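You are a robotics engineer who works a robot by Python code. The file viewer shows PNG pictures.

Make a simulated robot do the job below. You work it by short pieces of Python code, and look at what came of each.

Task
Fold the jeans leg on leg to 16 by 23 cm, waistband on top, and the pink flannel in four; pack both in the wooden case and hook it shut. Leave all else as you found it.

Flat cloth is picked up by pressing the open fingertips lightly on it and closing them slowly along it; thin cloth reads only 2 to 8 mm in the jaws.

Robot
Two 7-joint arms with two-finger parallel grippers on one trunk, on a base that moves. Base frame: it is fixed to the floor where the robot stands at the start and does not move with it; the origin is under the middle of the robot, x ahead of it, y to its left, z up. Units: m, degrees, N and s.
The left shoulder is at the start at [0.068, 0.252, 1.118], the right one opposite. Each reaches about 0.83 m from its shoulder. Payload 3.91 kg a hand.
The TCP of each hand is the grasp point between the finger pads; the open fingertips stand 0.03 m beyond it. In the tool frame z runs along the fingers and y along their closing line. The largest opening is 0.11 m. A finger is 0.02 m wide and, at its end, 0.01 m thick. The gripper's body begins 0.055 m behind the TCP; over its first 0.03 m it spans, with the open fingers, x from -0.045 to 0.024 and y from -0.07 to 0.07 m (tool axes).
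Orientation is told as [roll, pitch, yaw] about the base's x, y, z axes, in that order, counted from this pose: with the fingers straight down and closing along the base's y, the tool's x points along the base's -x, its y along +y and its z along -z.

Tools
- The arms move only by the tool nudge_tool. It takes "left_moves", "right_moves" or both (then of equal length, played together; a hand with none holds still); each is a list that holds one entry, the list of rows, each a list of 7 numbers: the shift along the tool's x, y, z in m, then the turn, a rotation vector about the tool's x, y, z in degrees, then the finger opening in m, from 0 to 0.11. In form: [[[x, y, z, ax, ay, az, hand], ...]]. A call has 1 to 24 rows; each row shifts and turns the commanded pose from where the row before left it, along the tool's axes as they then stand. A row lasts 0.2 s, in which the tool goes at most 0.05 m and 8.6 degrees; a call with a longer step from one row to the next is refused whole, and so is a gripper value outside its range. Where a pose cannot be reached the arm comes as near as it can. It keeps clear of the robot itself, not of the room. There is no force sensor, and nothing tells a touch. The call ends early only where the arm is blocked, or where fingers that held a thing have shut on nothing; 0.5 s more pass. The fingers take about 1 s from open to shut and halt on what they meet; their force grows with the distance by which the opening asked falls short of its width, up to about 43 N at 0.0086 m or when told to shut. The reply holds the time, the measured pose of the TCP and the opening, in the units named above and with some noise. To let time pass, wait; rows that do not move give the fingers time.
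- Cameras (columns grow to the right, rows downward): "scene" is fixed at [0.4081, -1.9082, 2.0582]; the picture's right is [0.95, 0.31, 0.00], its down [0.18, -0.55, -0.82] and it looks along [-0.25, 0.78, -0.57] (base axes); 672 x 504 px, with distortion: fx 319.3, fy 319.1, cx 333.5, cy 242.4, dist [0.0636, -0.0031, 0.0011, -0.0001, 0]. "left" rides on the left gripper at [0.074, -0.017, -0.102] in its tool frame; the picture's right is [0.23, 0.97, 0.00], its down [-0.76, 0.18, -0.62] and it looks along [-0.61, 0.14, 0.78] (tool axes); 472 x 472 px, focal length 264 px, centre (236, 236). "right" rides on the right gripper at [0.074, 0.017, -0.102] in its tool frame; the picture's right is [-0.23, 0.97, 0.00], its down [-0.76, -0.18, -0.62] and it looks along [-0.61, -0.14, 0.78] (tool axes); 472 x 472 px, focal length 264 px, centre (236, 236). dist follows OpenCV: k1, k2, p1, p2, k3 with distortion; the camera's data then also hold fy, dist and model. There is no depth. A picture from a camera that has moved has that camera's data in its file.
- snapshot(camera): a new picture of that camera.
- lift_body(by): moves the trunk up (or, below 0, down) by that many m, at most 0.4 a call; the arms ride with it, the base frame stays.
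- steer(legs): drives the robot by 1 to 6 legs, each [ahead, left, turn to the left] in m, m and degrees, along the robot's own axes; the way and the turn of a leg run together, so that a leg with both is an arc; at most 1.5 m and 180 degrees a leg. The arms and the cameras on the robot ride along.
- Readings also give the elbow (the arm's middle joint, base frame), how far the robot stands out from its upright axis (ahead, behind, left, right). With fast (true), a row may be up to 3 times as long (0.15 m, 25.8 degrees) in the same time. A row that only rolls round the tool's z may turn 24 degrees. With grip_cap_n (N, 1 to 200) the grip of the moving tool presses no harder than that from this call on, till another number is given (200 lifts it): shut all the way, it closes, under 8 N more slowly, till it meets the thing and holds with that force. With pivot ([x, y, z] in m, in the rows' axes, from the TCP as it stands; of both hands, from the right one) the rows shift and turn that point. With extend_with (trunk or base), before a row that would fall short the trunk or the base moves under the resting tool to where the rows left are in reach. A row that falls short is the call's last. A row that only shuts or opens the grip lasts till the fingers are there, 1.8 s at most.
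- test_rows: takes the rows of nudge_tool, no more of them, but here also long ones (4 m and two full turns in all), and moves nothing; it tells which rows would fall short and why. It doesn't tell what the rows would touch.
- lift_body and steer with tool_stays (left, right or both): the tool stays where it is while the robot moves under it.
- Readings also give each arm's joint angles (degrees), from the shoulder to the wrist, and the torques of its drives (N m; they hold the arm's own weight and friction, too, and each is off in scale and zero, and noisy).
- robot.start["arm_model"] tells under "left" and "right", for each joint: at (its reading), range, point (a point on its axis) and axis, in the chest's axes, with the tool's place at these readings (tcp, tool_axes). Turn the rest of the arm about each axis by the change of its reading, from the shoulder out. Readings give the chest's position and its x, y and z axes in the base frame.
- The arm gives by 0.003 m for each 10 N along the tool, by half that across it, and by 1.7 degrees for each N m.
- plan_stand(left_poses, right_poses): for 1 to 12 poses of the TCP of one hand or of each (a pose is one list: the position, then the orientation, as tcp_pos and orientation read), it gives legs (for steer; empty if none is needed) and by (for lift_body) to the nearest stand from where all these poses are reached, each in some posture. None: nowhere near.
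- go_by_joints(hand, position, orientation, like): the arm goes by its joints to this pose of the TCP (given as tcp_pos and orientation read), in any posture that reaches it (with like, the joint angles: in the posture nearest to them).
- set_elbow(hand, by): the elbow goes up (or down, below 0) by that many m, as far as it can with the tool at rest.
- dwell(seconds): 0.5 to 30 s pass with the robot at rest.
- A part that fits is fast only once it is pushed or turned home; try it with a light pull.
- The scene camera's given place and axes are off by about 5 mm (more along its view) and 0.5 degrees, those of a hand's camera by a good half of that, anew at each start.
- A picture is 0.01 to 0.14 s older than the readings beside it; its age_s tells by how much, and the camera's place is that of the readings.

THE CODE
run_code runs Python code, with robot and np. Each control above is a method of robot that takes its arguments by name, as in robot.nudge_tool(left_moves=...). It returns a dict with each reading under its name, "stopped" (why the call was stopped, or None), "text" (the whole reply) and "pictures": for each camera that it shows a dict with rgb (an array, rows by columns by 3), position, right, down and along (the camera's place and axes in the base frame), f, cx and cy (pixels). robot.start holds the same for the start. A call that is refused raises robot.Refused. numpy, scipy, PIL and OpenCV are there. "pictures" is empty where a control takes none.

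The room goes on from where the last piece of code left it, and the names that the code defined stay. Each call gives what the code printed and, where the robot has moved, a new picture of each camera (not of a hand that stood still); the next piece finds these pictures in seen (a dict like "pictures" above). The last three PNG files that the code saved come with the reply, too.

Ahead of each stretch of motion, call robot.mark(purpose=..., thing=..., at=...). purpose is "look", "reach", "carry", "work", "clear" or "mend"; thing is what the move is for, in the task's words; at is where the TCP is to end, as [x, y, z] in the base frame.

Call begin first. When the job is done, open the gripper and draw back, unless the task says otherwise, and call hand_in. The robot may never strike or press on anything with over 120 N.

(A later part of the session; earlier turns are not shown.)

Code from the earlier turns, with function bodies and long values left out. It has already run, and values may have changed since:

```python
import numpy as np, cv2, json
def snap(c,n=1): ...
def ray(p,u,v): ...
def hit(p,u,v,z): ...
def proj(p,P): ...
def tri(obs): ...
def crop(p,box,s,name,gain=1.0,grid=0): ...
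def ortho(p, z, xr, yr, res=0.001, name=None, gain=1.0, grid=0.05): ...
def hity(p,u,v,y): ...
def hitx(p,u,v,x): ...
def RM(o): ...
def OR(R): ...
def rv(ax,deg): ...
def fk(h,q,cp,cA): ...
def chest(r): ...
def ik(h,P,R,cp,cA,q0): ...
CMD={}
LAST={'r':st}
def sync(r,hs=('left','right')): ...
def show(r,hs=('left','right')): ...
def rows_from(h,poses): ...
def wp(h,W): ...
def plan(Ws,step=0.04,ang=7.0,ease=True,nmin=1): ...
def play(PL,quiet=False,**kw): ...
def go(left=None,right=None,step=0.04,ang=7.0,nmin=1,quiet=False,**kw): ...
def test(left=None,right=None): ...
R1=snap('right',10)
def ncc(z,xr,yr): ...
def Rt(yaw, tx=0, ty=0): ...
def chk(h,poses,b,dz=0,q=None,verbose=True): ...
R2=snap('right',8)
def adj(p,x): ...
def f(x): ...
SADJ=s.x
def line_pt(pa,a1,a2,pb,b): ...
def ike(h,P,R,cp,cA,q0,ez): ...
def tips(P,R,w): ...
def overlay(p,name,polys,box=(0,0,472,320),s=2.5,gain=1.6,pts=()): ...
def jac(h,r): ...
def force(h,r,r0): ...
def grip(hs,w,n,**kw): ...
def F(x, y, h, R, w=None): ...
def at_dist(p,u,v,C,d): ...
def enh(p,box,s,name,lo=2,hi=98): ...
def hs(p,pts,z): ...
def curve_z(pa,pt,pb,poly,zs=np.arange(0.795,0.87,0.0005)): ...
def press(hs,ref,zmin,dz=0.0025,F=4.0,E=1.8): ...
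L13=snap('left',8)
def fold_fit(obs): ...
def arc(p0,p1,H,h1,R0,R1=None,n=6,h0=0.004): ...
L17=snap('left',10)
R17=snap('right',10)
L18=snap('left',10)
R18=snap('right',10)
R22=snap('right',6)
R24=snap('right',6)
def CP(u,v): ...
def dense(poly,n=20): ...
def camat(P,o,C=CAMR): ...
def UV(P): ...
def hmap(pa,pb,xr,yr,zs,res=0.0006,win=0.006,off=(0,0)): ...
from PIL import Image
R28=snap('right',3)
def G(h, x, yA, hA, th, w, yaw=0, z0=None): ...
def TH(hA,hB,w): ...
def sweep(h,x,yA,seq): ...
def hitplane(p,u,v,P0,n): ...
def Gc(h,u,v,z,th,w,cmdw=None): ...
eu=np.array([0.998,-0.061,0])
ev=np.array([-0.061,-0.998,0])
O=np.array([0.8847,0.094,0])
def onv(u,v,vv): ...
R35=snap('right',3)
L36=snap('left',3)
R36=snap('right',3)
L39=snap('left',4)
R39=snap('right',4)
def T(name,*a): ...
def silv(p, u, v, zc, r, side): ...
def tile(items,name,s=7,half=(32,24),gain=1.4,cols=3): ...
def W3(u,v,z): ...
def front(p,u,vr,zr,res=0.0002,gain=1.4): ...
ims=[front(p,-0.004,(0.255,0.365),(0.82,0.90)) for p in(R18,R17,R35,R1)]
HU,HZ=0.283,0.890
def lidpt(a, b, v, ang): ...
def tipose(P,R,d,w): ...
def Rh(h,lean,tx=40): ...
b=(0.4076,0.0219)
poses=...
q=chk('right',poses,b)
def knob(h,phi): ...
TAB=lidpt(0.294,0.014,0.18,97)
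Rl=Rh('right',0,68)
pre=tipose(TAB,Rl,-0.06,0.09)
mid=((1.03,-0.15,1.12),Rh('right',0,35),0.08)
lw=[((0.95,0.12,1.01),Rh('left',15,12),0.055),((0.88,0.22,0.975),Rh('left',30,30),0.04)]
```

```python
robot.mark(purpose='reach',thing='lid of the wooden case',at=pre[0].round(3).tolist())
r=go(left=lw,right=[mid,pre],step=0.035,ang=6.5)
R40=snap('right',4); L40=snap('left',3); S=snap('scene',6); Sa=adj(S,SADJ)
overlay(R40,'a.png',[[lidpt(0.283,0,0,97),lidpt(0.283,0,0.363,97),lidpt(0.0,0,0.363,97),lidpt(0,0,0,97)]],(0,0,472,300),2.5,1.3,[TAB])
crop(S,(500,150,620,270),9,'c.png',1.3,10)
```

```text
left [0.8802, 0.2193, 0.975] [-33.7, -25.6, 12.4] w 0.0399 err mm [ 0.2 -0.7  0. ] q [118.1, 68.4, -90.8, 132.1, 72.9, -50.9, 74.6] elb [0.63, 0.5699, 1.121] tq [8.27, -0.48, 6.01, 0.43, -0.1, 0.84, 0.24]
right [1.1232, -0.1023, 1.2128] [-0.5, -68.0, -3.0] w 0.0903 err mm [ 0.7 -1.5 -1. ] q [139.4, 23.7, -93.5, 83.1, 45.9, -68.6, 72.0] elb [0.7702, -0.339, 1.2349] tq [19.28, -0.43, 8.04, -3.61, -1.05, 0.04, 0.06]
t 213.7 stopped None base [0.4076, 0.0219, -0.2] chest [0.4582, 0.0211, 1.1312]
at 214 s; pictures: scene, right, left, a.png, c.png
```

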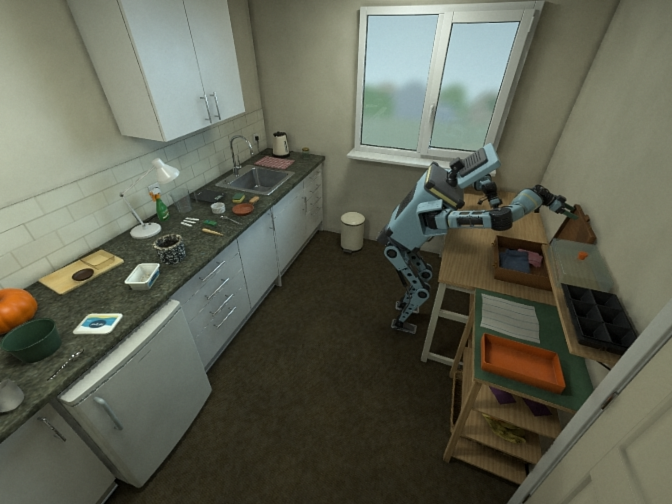

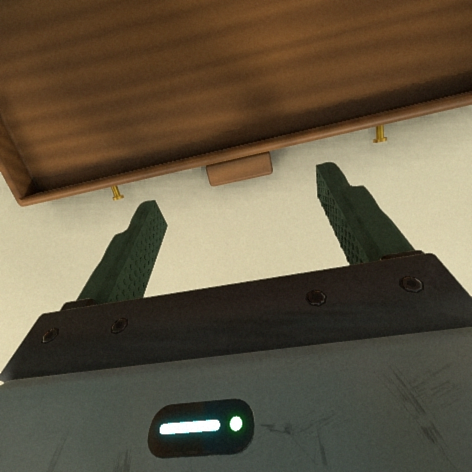

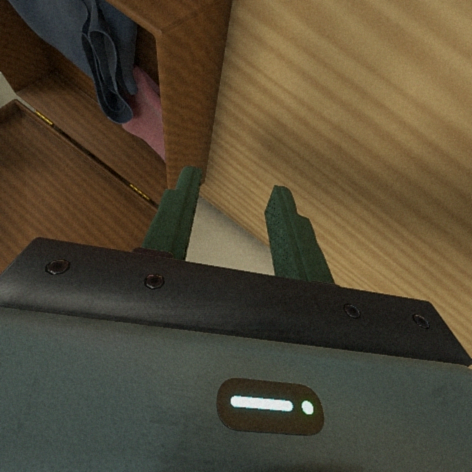

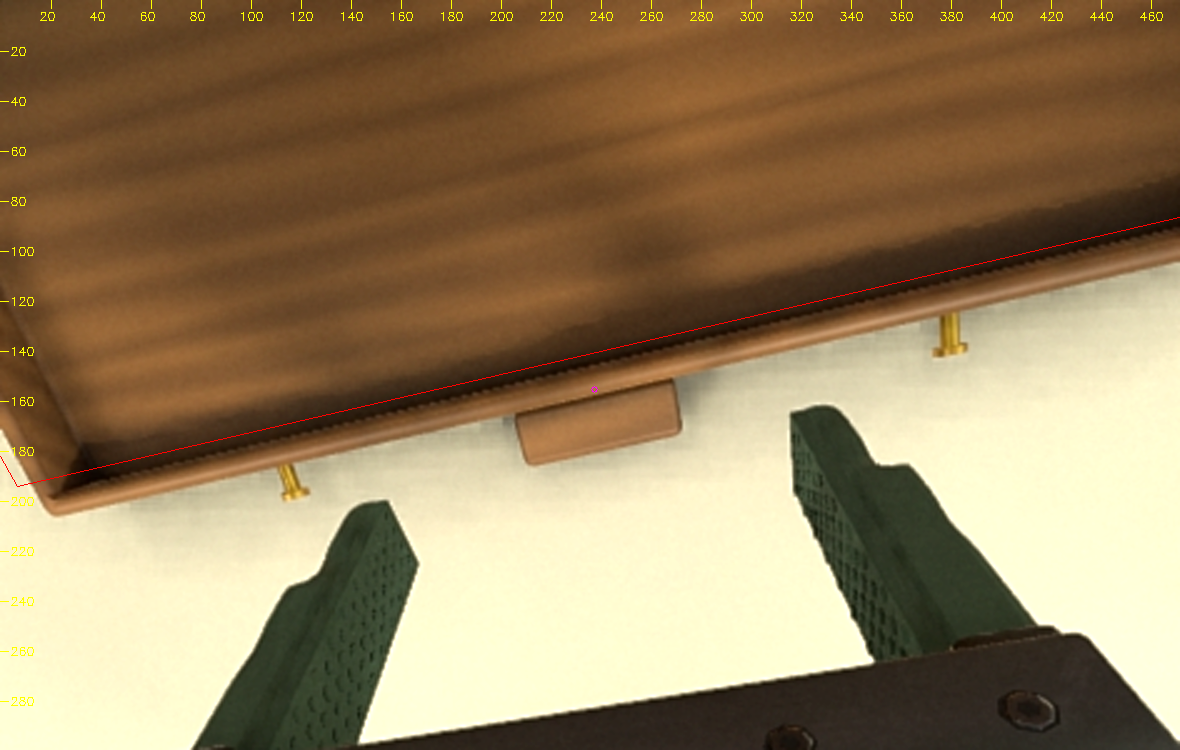

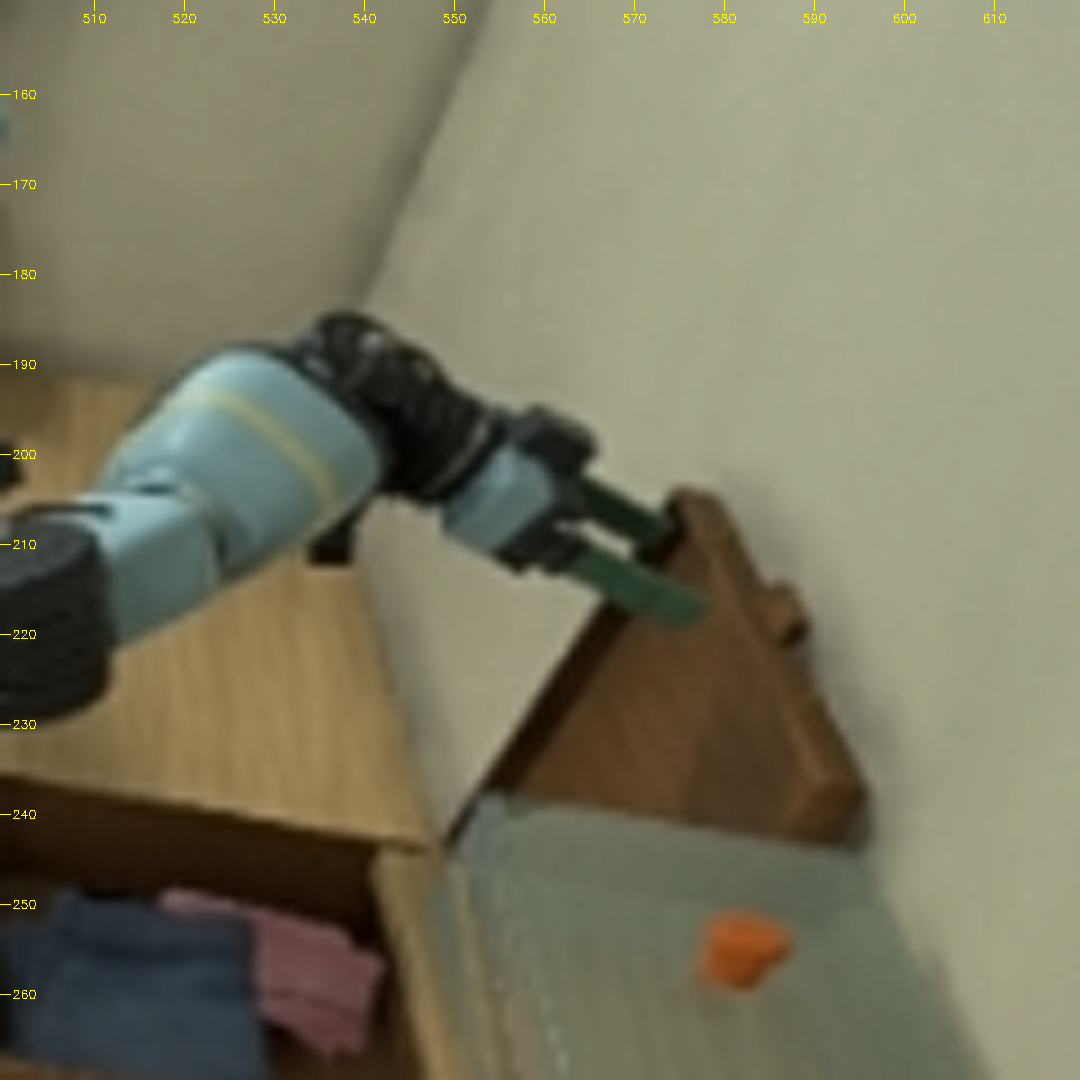

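```python
T('lid corner',(R40,21,206),(Sa,591.2,236.3))
T('tab top right',(R40,210.5,186),(Sa,587.6,218.3))
for uu in(0.315,0.32,0.325,0.33,0.335):
    f=lambda u,v: (lambda P: np.r_[UV(P)[1],P[2]].round(4))(hitplane(R40,u,v,O+eu*uu,eu))
    print(uu,'corner',f(21,206),'tab',f(206,166),f(269,151),f(272,171),f(210,186),'pins',f(117.5,198.5),f(380,140.5),'rim',f(238,156),f(380,124))
crop(R40,(190,135,290,200),10,'a.png',1.3,10)
# hinge and lid foot as seen by the left camera
crop(L40,(0,60,240,270),4.5,'b.png',1.8,20)
```

```text
lid corner uv [0.319 0.358] z 1.180 [[-2.5, -1.9], [0.3, -0.4]]
tab top right uv [0.327 0.205] z 1.196 [[-1.4, -1.7], [0.1, -0.3]]
0.315 corner [0.352  1.1822] tab [0.202  1.1828] [0.157  1.1821] [0.157  1.1956] [0.202  1.1969] pins [0.273  1.1919] [0.086  1.1907] rim [0.178  1.1809] [0.085  1.1807]
0.32 corner [0.357  1.1821] tab [0.203  1.1828] [0.157  1.1821] [0.157  1.1959] [0.203  1.1973] pins [0.276  1.1922] [0.084  1.1909] rim [0.179  1.1809] [0.083  1.1806]
0.325 corner [0.362  1.1821] tab [0.204  1.1828] [0.156  1.1821] [0.157  1.1962] [0.204  1.1976] pins [0.279  1.1924] [0.082  1.1911] rim [0.179  1.1808] [0.081  1.1805]
0.33 corner [0.367  1.1821] tab [0.205  1.1828] [0.156 1.182] [0.157  1.1965] [0.205 1.198] pins [0.282  1.1926] [0.079  1.1913] rim [0.179  1.1807] [0.079  1.1805]
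0.335 corner [0.372 1.182] tab [0.206  1.1828] [0.156 1.182] [0.156  1.1968] [0.206  1.1983] pins [0.285  1.1928] [0.077  1.1915] rim [0.18   1.1807] [0.077  1.1804]
at 214 s; pictures: a.png, b.png
```

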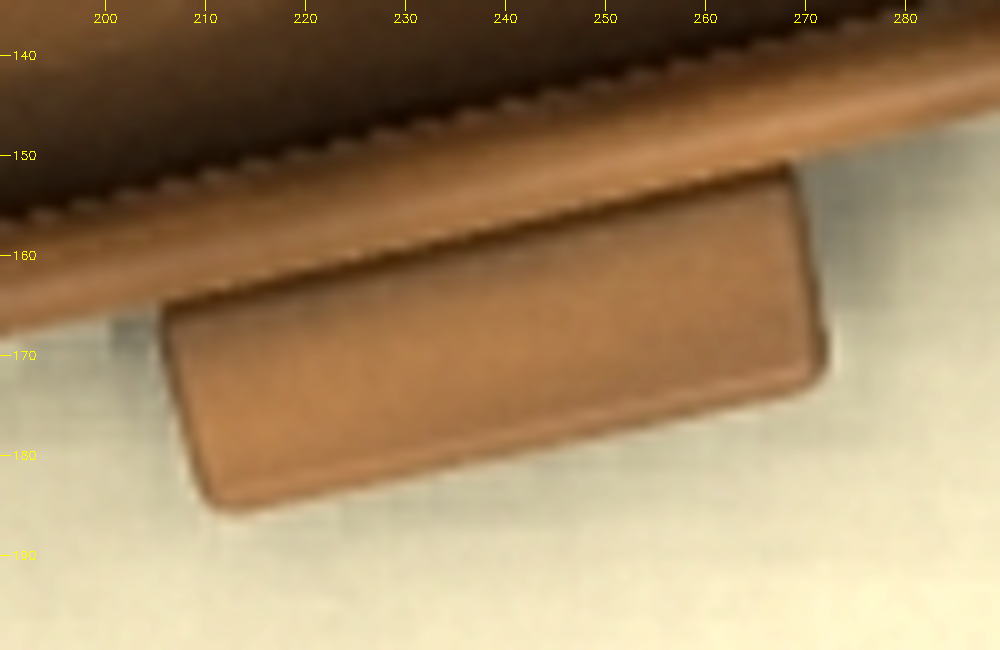

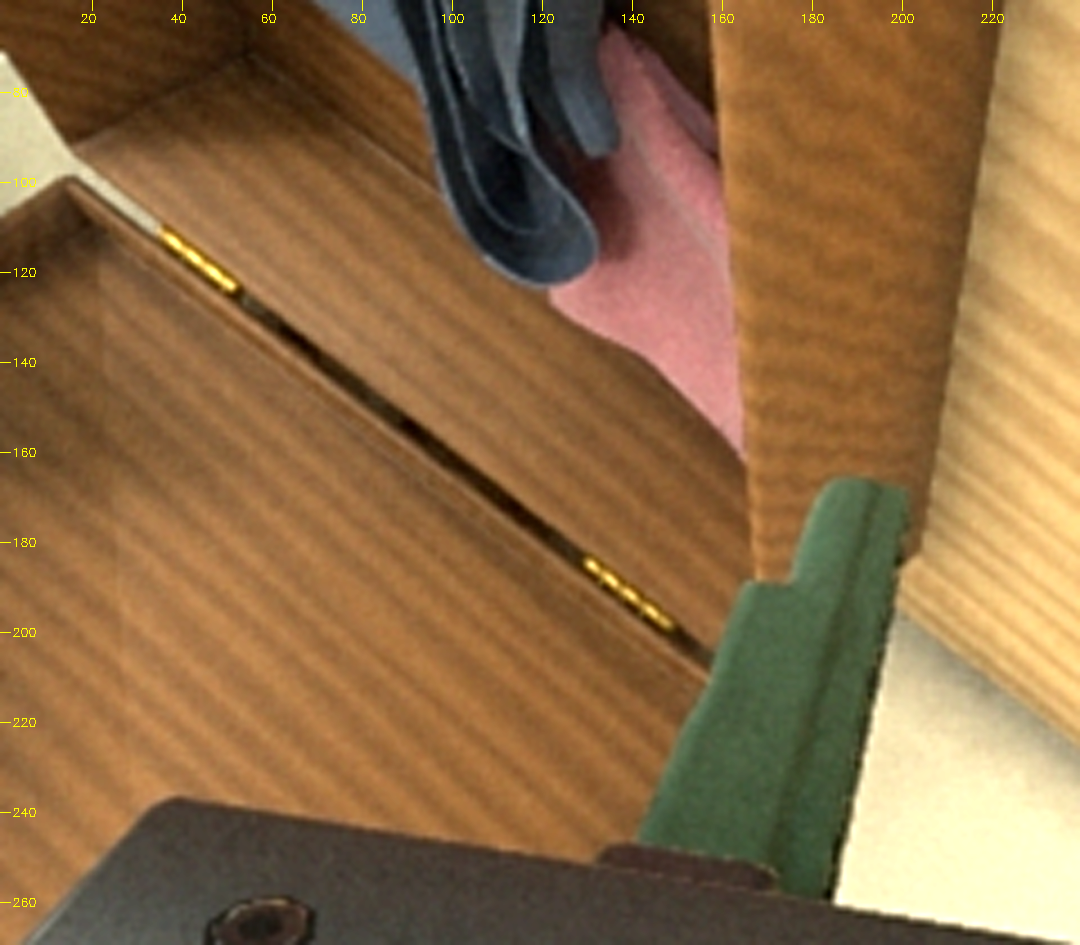

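```python
tile([(L40,W3(.285,.07,.89)),(R39,W3(.285,.07,.89)),(R36,W3(.285,.07,.89)),(L40,W3(.285,.29,.89)),(L36,W3(.285,.29,.89)),(L39,W3(.285,.29,.89))],'a.png',s=7,half=(34,26))
T('left hinge, left end',(L40,149,199),(R39,469,252),(R36,425,240))
T('left hinge, right end',(L40,129.5,184.5),(R39,436,257),(R36,393,250))
T('right hinge, left end',(L40,52.5,124),(L36,136,248.5),(L39,29,243))
T('right hinge, right end',(L40,35.5,110.5),(L36,110,235))
```

```text
left hinge, left end uv [0.289 0.048] z 0.892 [[0.3, -0.8], [0.7, 0.7], [0.3, 0.2]]
left hinge, right end uv [0.286 0.089] z 0.894 [[0.3, -0.8], [-2.7, 1.1], [3.1, -0.4]]
right hinge, left end uv [0.299 0.29 ] z 0.889 [[-4.8, -5.8], [-9.7, -3.2], [21.0, 7.4]]
right hinge, right end uv [0.294 0.313] z 0.893 [[-0.6, -0.9], [0.5, 1.1]]
at 214 s; pictures: a.png
```

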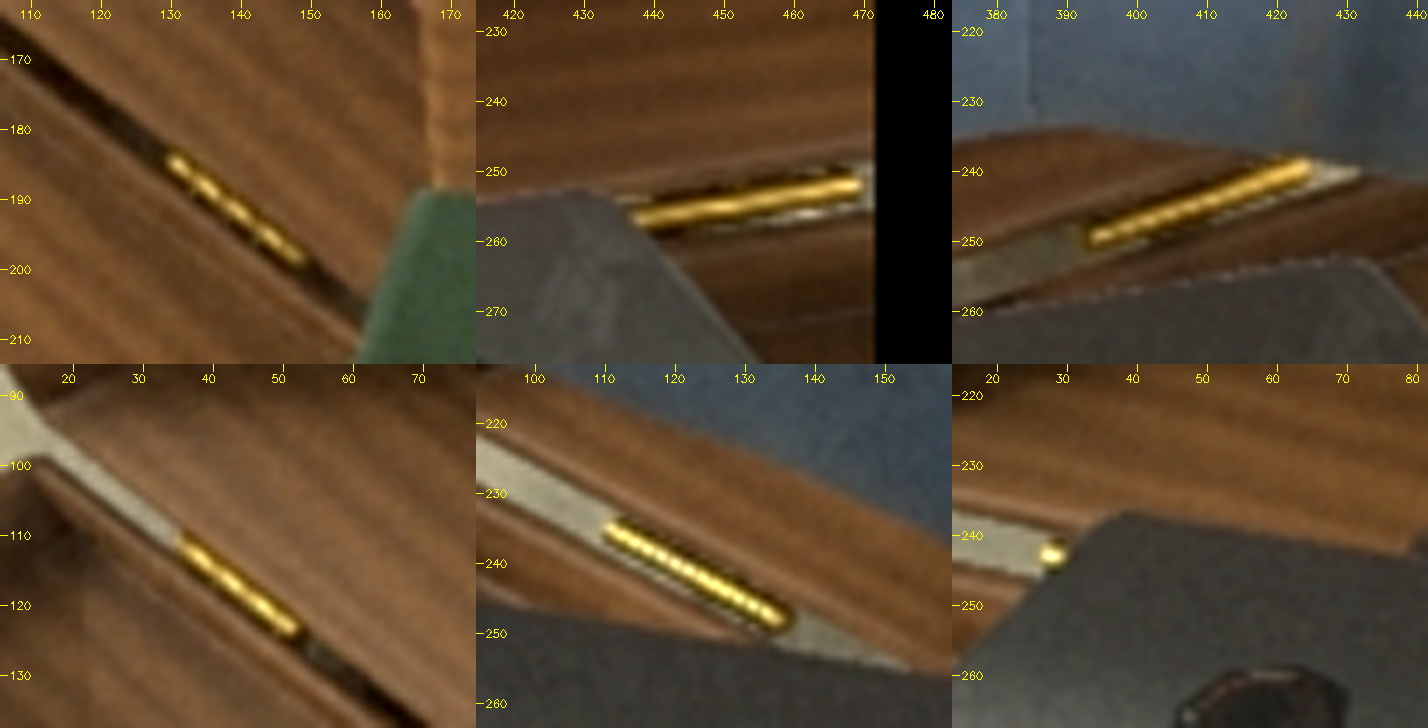

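```python
HU,HZ=0.289,0.892
def lidrot(u,z,ang):   # point of the open lid after it has swung shut by ang
    c,s=np.cos(np.radians(ang)),np.sin(np.radians(ang)); du,dz=u-HU,z-HZ
    return HU+du*c-dz*s,HZ+du*s+dz*c
def lidpose(ang,tx,w,off=(0.003,-0.003)):
    u,z=lidrot(0.3325,1.190,ang); R=Rh('right',0,tx)
    tip=W3(u,0.1805,z)+R[:,2]*off[0]+R[:,0]*off[1]
    return (tip-0.03*R[:,2],R,w)
g=lidpose(0,70,0.066); print(g[0],UV(g[0]+0.03*g[1][:,2]),(g[0]+0.03*g[1][:,2])[2])
for txe in(60,70):
    arcW=[lidpose(a,70+(txe-70)*a/96,0.05) for a in(0,24,48,72,96)]
    test(right=arcW); chk('right',[w[:2] for w in arcW],b)
robot.mark(purpose='reach',thing='lid of the wooden case',at=g[0].round(3).tolist())
g1=(g[0]-0.004*g[1][:,2],g[1],g[2])
r=go(right=[g1],step=0.02)
R41=snap('right',4)
overlay(R41,'a.png',[],(100,60,400,280),4,1.3,[W3(0.328,0.156,1.197),W3(0.328,0.205,1.197),W3(0.32,0.18,1.181)])
```

```text
[ 1.18122427 -0.10493523  1.20205362] [0.336 0.18 ] 1.1917930174323808
every row is in reach
right [ 1.18 -0.1   1.2 ] e0.0 [137.  19. -94.  69.  44. -60.  68.] [ 0.79 -0.31  1.22]
right [ 1.06 -0.1   1.2 ] e0.0 [141.  29. -93. 101.  45. -78.  80.] [ 0.76 -0.37  1.24]
right [ 0.95 -0.09  1.14] e0.0 [141.  33. -94. 125.  45. -92.  95.] [ 0.75 -0.39  1.23]
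right [ 0.87 -0.09  1.04] e0.0 [ 132.   30. -100.  141.   38. -104.  111.] [ 0.77 -0.37  1.19]
right [ 0.84 -0.08  0.92] e0.0 [ 119.   25. -115.  141.   20. -108.  121.] [ 0.79 -0.34  1.11]
every row is in reach
right [ 1.18 -0.1   1.2 ] e0.0 [137.  19. -94.  69.  44. -60.  68.] [ 0.79 -0.31  1.22]
right [ 1.06 -0.1   1.19] e0.0 [141.  30. -94. 102.  42. -78.  82.] [ 0.76 -0.37  1.23]
right [ 0.95 -0.09  1.14] e0.0 [139.  33. -95. 128.  38. -94.  97.] [ 0.75 -0.39  1.22]
right [ 0.87 -0.09  1.04] e2.2 [ 124.   29.  -98.  142.   23. -112.  107.] [ 0.78 -0.37  1.14]
right [ 0.84 -0.08  0.92] e0.0 [  85.   30.  -94.  140.  -16. -113.   89.] [ 0.73 -0.37  0.95]
right [1.1786, -0.1063, 1.2028] [-0.3, -69.7, -3.3] w 0.0663 err mm [ 1.1 -1.6 -0.6] q [136.0, 18.5, -94.6, 68.6, 44.3, -59.6, 67.9] elb [0.7841, -0.31, 1.222] tq [21.46, -0.45, 7.3, -3.46, -1.04, 0.07, 0.11]
t 215.1 stopped None base [0.4076, 0.0219, -0.2] chest [0.4582, 0.0208, 1.1327]
at 215 s; pictures: scene, right, a.png
```

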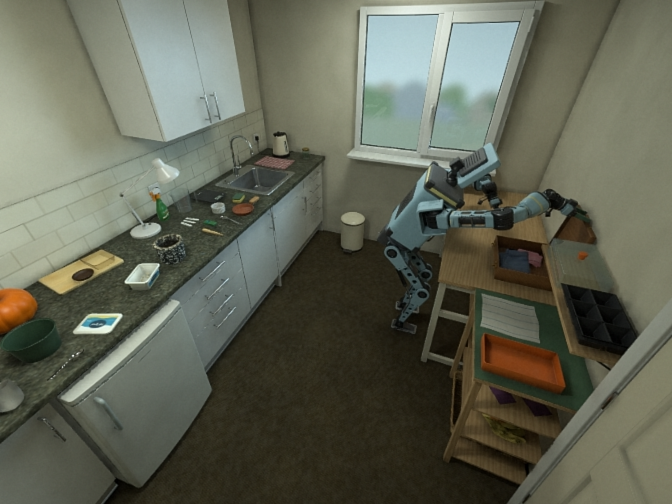

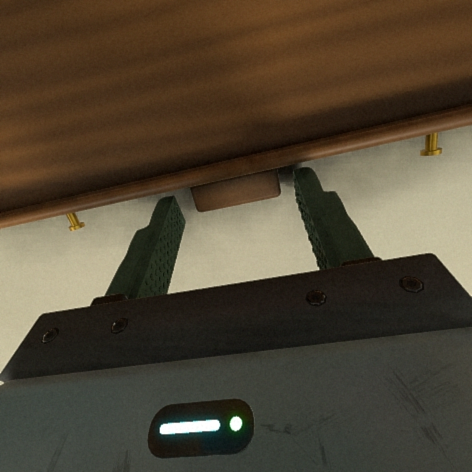

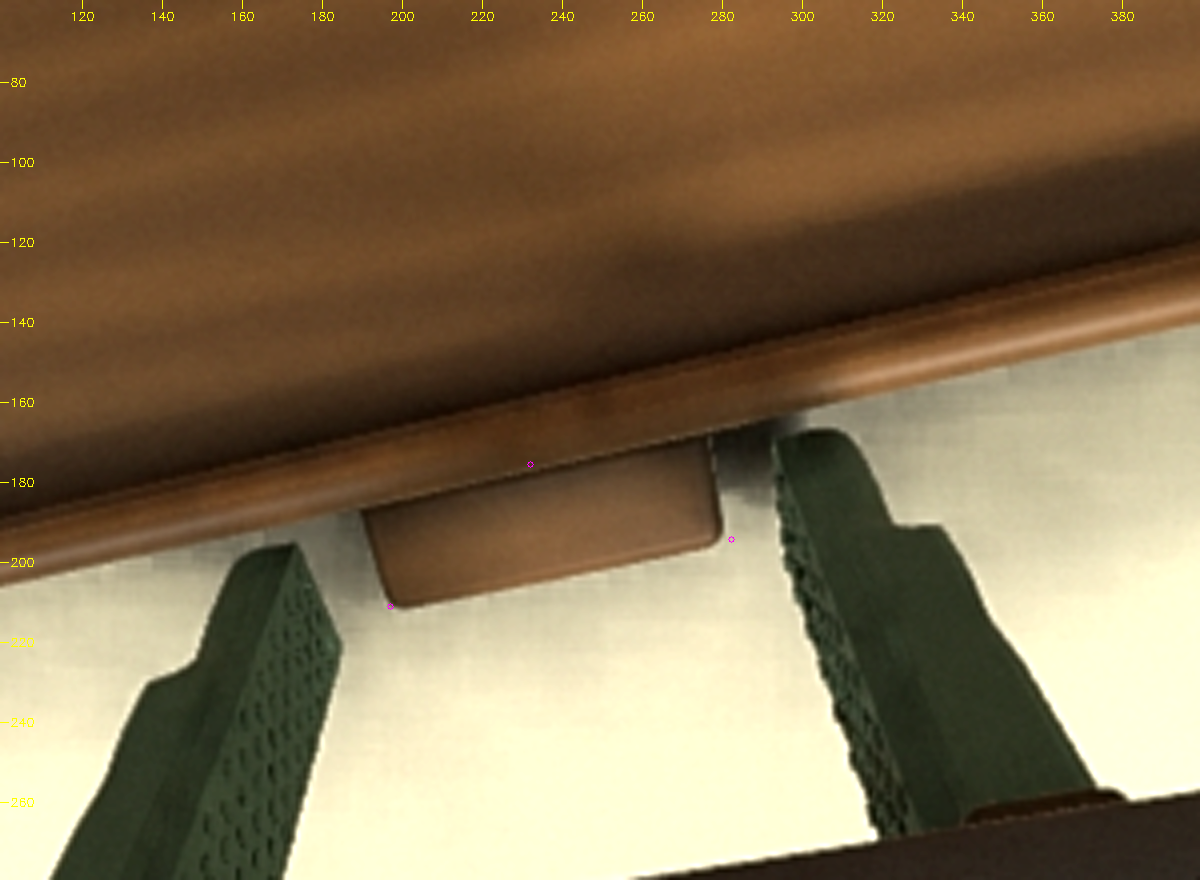

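```python
tile([(R40,W3(.33,.282,1.189)),(R40,W3(.33,.079,1.189)),(R41,W3(.33,.282,1.189)),(R41,W3(.33,.079,1.189))],'a.png',s=14,half=(20,16),cols=2,gain=1.1)
T('pin R',(R40,117.7,197.5),(R41,77,226.5)); T('pin L',(R40,379.7,139.7),(R41,431,152))
T('tab R',(R40,210,186),(R41,198,212)); T('tab L',(R40,272.7,172.6),(R41,280.5,195.5))
r=LAST['r']; P=np.array(r['right_tcp_pos']); Rm=RM(r['right_orientation'])
for t in tips(P,Rm,0.0663): print([np.r_[UV(x),x[2]].round(4).tolist() for x in t[:2]],proj(R41,np.array(t[:2])).round(0).tolist())
```

```text
pin R uv [0.328 0.28 ] z 1.192 [[0.0, 0.0], [-0.1, -0.0]]
pin L uv [0.328 0.08 ] z 1.191 [[-0.1, 0.1], [0.1, -0.1]]
tab R uv [0.33  0.205] z 1.198 [[0.0, 0.0], [-0.0, 0.0]]
tab L uv [0.33  0.157] z 1.198 [[-0.5, 0.2], [0.6, -0.2]]
[[0.337, 0.215, 1.2018], [0.33, 0.215, 1.1831]] [[187.0, 218.0], [175.0, 190.0]]
[[0.337, 0.149, 1.2017], [0.33, 0.149, 1.183]] [[294.0, 197.0], [291.0, 165.0]]
at 215 s; pictures: a.png
```

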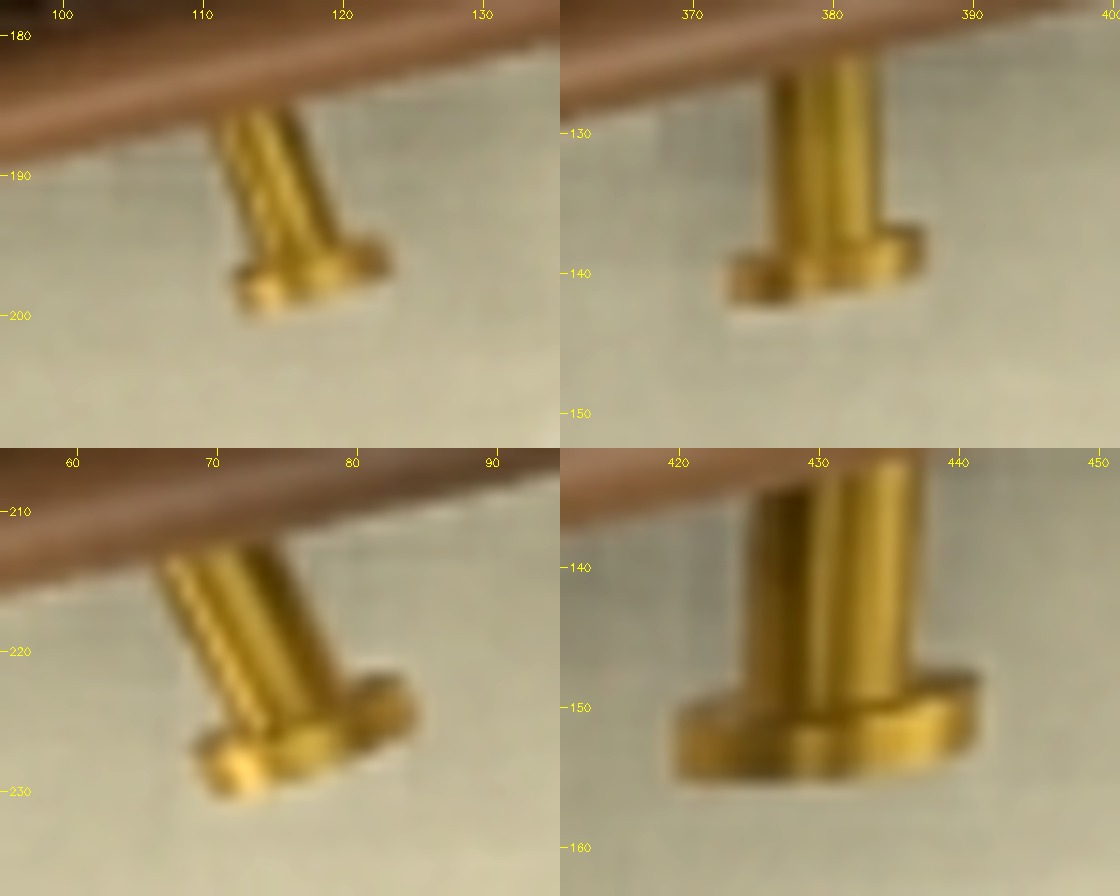

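```python
P0,R0_,_=CMD['right']; P1=P0+eu*0.0048+np.array([0,0.001,-0.0005])
robot.mark(purpose='reach',thing='lid of the wooden case',at=P1.round(3).tolist())
ref=LAST['r']
r=play({'right':[(P0+0.6*(P1-P0),R0_,0.061),(P1,R0_,0.055),(P1,R0_,0.051),(P1,R0_,0.0)]},grip_cap_n=22)
R42=snap('right',4); crop(R42,(130,110,350,260),5,'a.png',1.5,20); print(force('right',r,ref).round(1))
```

```text
right [1.1829, -0.1058, 1.2019] [0.1, -70.0, -3.7] w 0.0498 err mm [ 0.6 -1.8 -1. ] q [135.6, 18.0, -94.5, 67.4, 43.9, -58.8, 67.8] elb [0.7851, -0.3068, 1.22] tq [21.46, 0.05, 7.51, -3.94, -0.93, 0.04, 0.09]
t 216.3 stopped None base [0.4076, 0.0219, -0.2] chest [0.4583, 0.0209, 1.1327]
[-1.   0.5 -0.2]
at 216 s; pictures: scene, right, a.png
```

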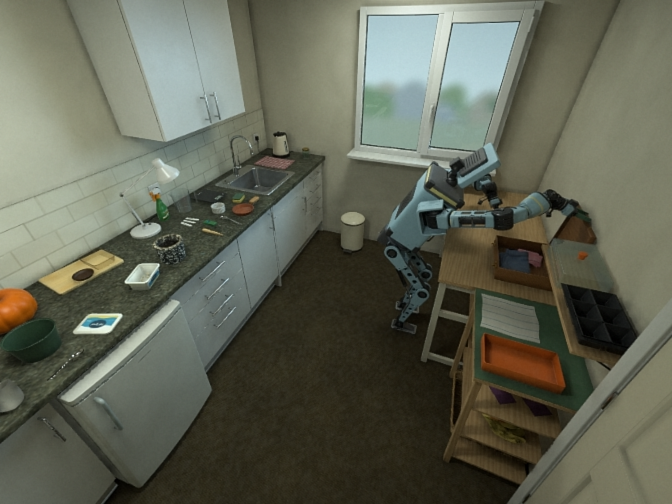

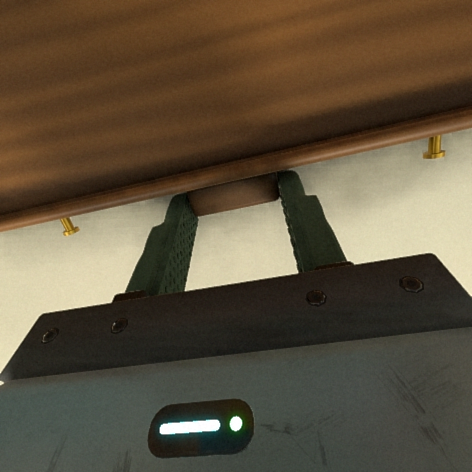

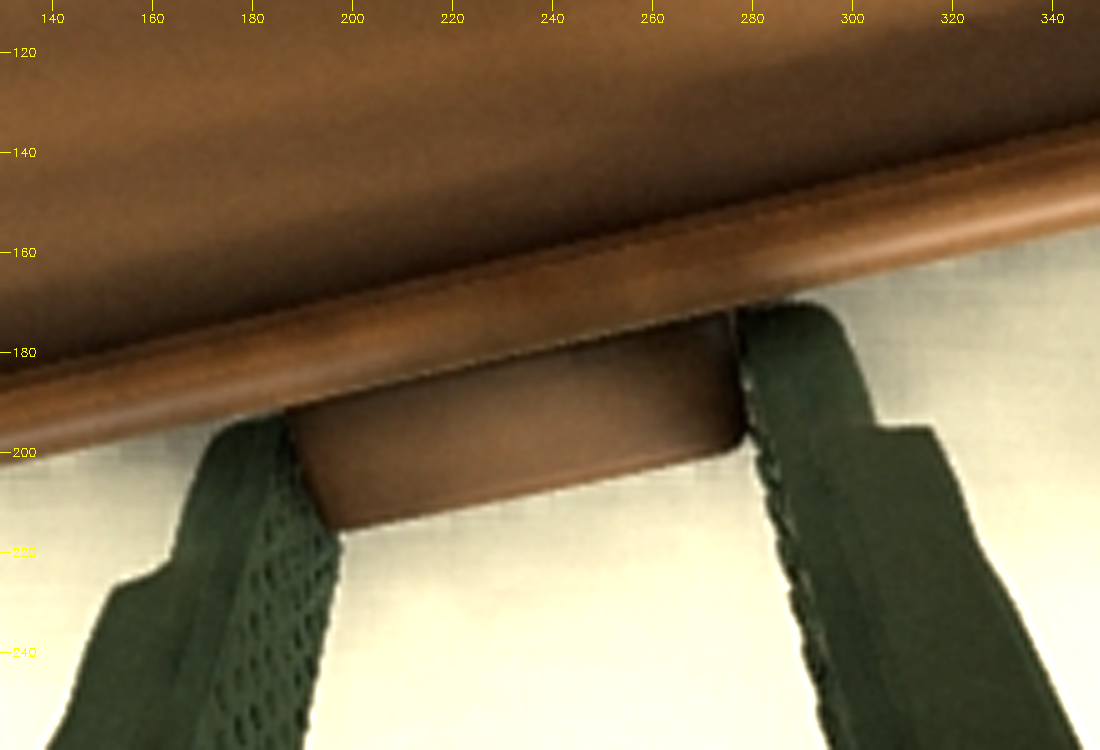

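```python
Pc,Rc,_=CMD['right']; G0=W3(0.3335,0.181,1.190); gt=Rc.T@(G0-Pc); print(gt)
def lidpose(ang,tx,w=0.0,dr=0):
    u,z=lidrot(0.3335,1.190,ang); R=Rh('right',0,tx); Gp=W3(u,0.181,z)
    rad=(Gp-W3(HU,0.181,HZ)); rad/=np.linalg.norm(rad)
    return (Gp+dr*rad-R@gt,R,w)
TX=lambda a: np.interp(a,[0,35,96],[70,70,58])
angs=[1.2,3.5,7,11,15.5,20,24.5,29,33.5,37.5,40.5,42]
rows=[lidpose(a,TX(a)) for a in angs]
robot.mark(purpose='work',thing='lid of the wooden case',at=lidpose(96,58)[0].round(3).tolist())
r=play({'right':rows}); print(force('right',r,ref).round(1))
R43=snap('right',3); crop(R43,(130,110,350,260),5,'a.png',1.5,20)
```

```text
[ 0.00380876 -0.00149822  0.02731603]
right [0.9727, -0.0926, 1.1564] [0.0, -68.6, -3.3] w 0.0498 err mm [ 0.5 -1.4 -0.3] q [140.2, 32.8, -94.9, 120.8, 41.1, -88.5, 92.8] elb [0.749, -0.388, 1.232] tq [15.82, -0.15, 7.7, -5.29, -1.39, -0.79, 0.1]
t 219.4 stopped None base [0.4076, 0.0219, -0.2] chest [0.4583, 0.0213, 1.1322]
[-9.6 -1.8  5.6]
at 219 s; pictures: scene, right, a.png
```

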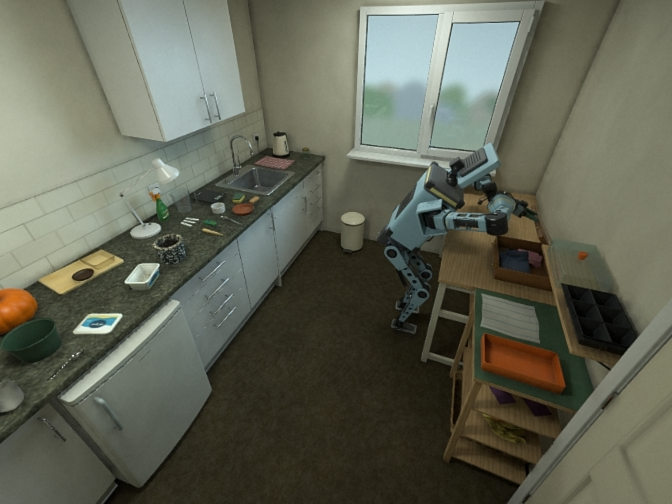

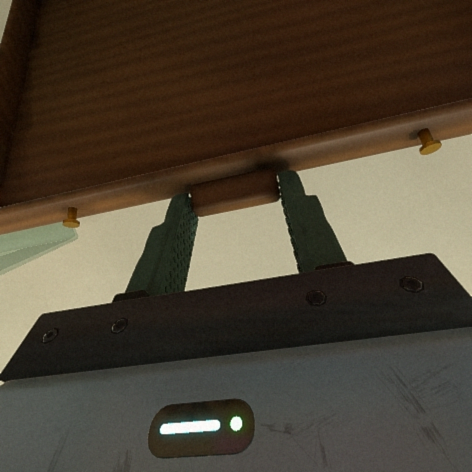

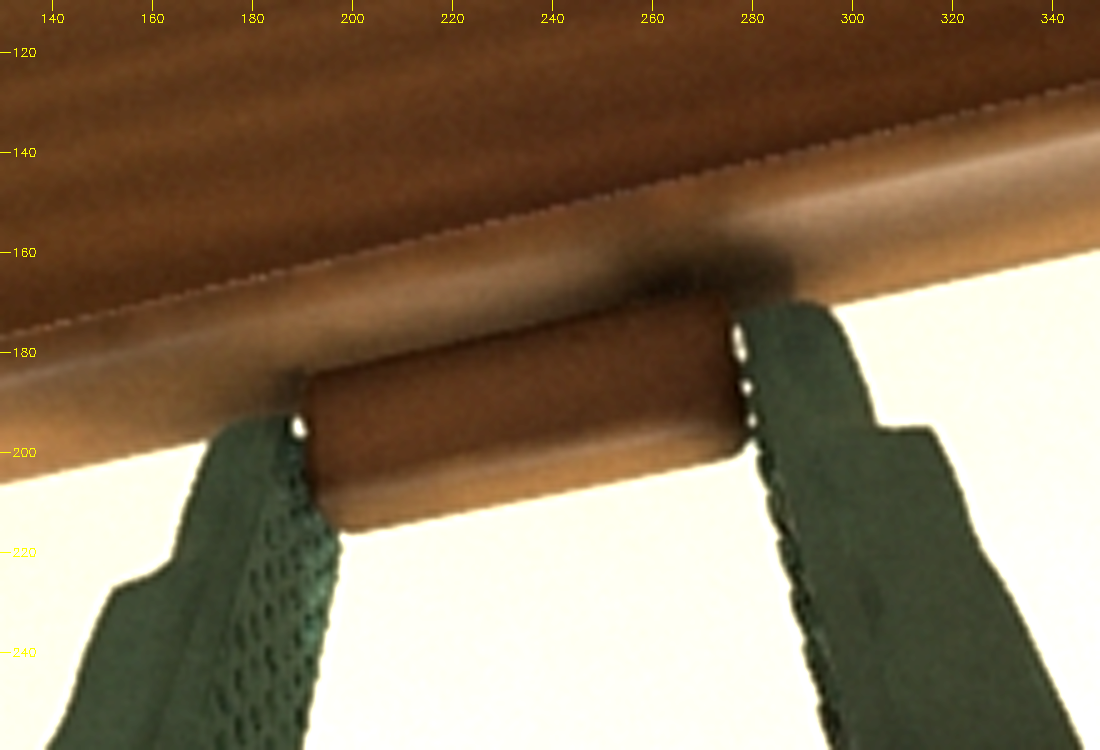

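```python
def intool(p,r,h,u,v,y):
    P=np.array(r[h+'_tcp_pos']); Rm=RM(r[h+'_orientation']); X=hitplane(p,u,v,P+Rm[:,1]*y,Rm[:,1]); return (Rm.T@(X-P)).round(4)
print([intool(R43,r,'right',u,v,-0.025) for u,v in[(190,185),(192,208),(198,216)]])
print([intool(R43,r,'right',u,v,0.025) for u,v in[(275,168),(279,193),(280,199)]])
angs=[43.5,46.5,50.5,55,59.5,64,68.5,73,77.5,81.5,85,88,90.5,92.5,94,95.2,96]
rows=[lidpose(a,TX(a),dr=np.interp(a,[42,96],[0,0.0005])) for a in angs]
test(right=rows[::4])
```

```text
[array([ 0.009 , -0.025 ,  0.0357]), array([ 0.0006, -0.025 ,  0.0235]), array([-0.0085, -0.025 ,  0.0286])]
[array([0.0087, 0.025 , 0.0347]), array([-0.0058,  0.025 ,  0.0317]), array([-0.0092,  0.025 ,  0.0305])]
every row is in reach
at 219 s; pictures: scene
```

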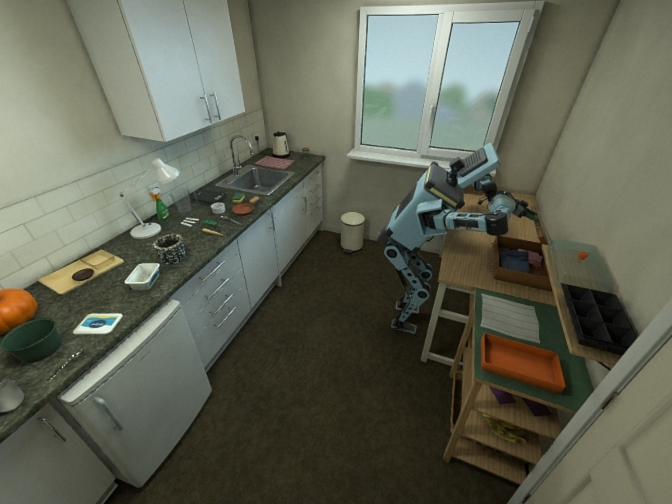

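```python
def pinpose(p,r,a,b_):
    P=np.array(r['right_tcp_pos']); Rm=RM(r['right_orientation']); o=np.array(p['position']); d1=ray(p,*a); d2=ray(p,*b_)
    t=np.linalg.lstsq(np.c_[d1,-d2],0.2*ev,rcond=None)[0]; M=(o+d1*t[0]+o+d2*t[1])/2
    return np.r_[UV(M),M[2]].round(4),(Rm.T@(M-P)).round(4)
tile([(R42,W3(.328,.28,1.19)),(R42,W3(.328,.08,1.19)),(R43,W3(*[lidrot(.328,1.1915,42)[0],.28,lidrot(.328,1.1915,42)[1]])),(R43,W3(*[lidrot(.328,1.1915,42)[0],.08,lidrot(.328,1.1915,42)[1]]))],'a.png',s=14,half=(20,16),cols=2,gain=1.3)
r42={'right_tcp_pos':[1.1829,-0.1058,1.2019],'right_orientation':[0.1,-70.0,-3.7]}
print(pinpose(R42,r42,(71.5,231),(433.5,154.5))); print(pinpose(R43,r,(72,222.5),(430.5,147.5)),lidrot(.328,1.1915,42))
```

```text
(array([0.328 , 0.181 , 1.1912]), array([0.0037, 0.0005, 0.0211]))
(array([0.12  , 0.18  , 1.1413]), array([0.0064, 0.0012, 0.0252])) (np.float64(0.11757803158914035), np.float64(1.140667968878475))
at 219 s; pictures: a.png
```

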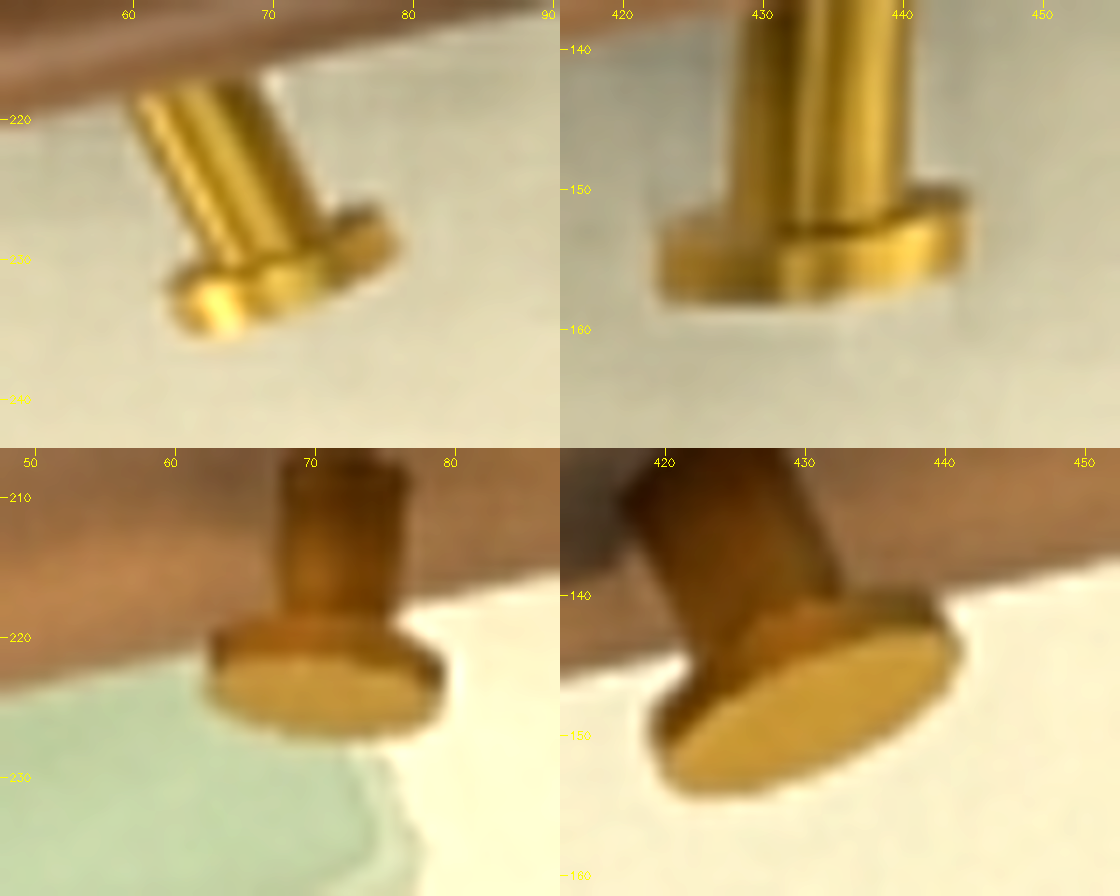

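```python
rows=[lidpose(a,TX(a),dr=np.interp(a,[42,70,96],[0,-0.002,-0.0025])) for a in angs]
robot.mark(purpose='work',thing='lid of the wooden case',at=rows[-1][0].round(3).tolist())
r=play({'right':rows})
R44=snap('right',4); L44=snap('left',4); S=snap('scene',4)
crop(R44,(0,0,472,300),2.5,'a.png',1.3,20); crop(L44,(0,0,300,270),3.5,'b.png',1.8,20); crop(S,(420,160,620,310),6,'c.png',1.3)
```

```text
right [0.8414, -0.0847, 0.9224] [0.0, -58.1, -3.2] w 0.0498 err mm [-1.7 -1.4 -0.3] q [119.1, 25.3, -114.4, 139.9, 22.2, -105.1, 120.2] elb [0.7868, -0.35, 1.1162] tq [14.8, 0.45, 6.51, -2.45, -1.22, -1.21, 0.13]
t 223.1 stopped None base [0.4075, 0.0219, -0.2] chest [0.4579, 0.0211, 1.1321]
at 223 s; pictures: scene, right, a.png, b.png, c.png
```

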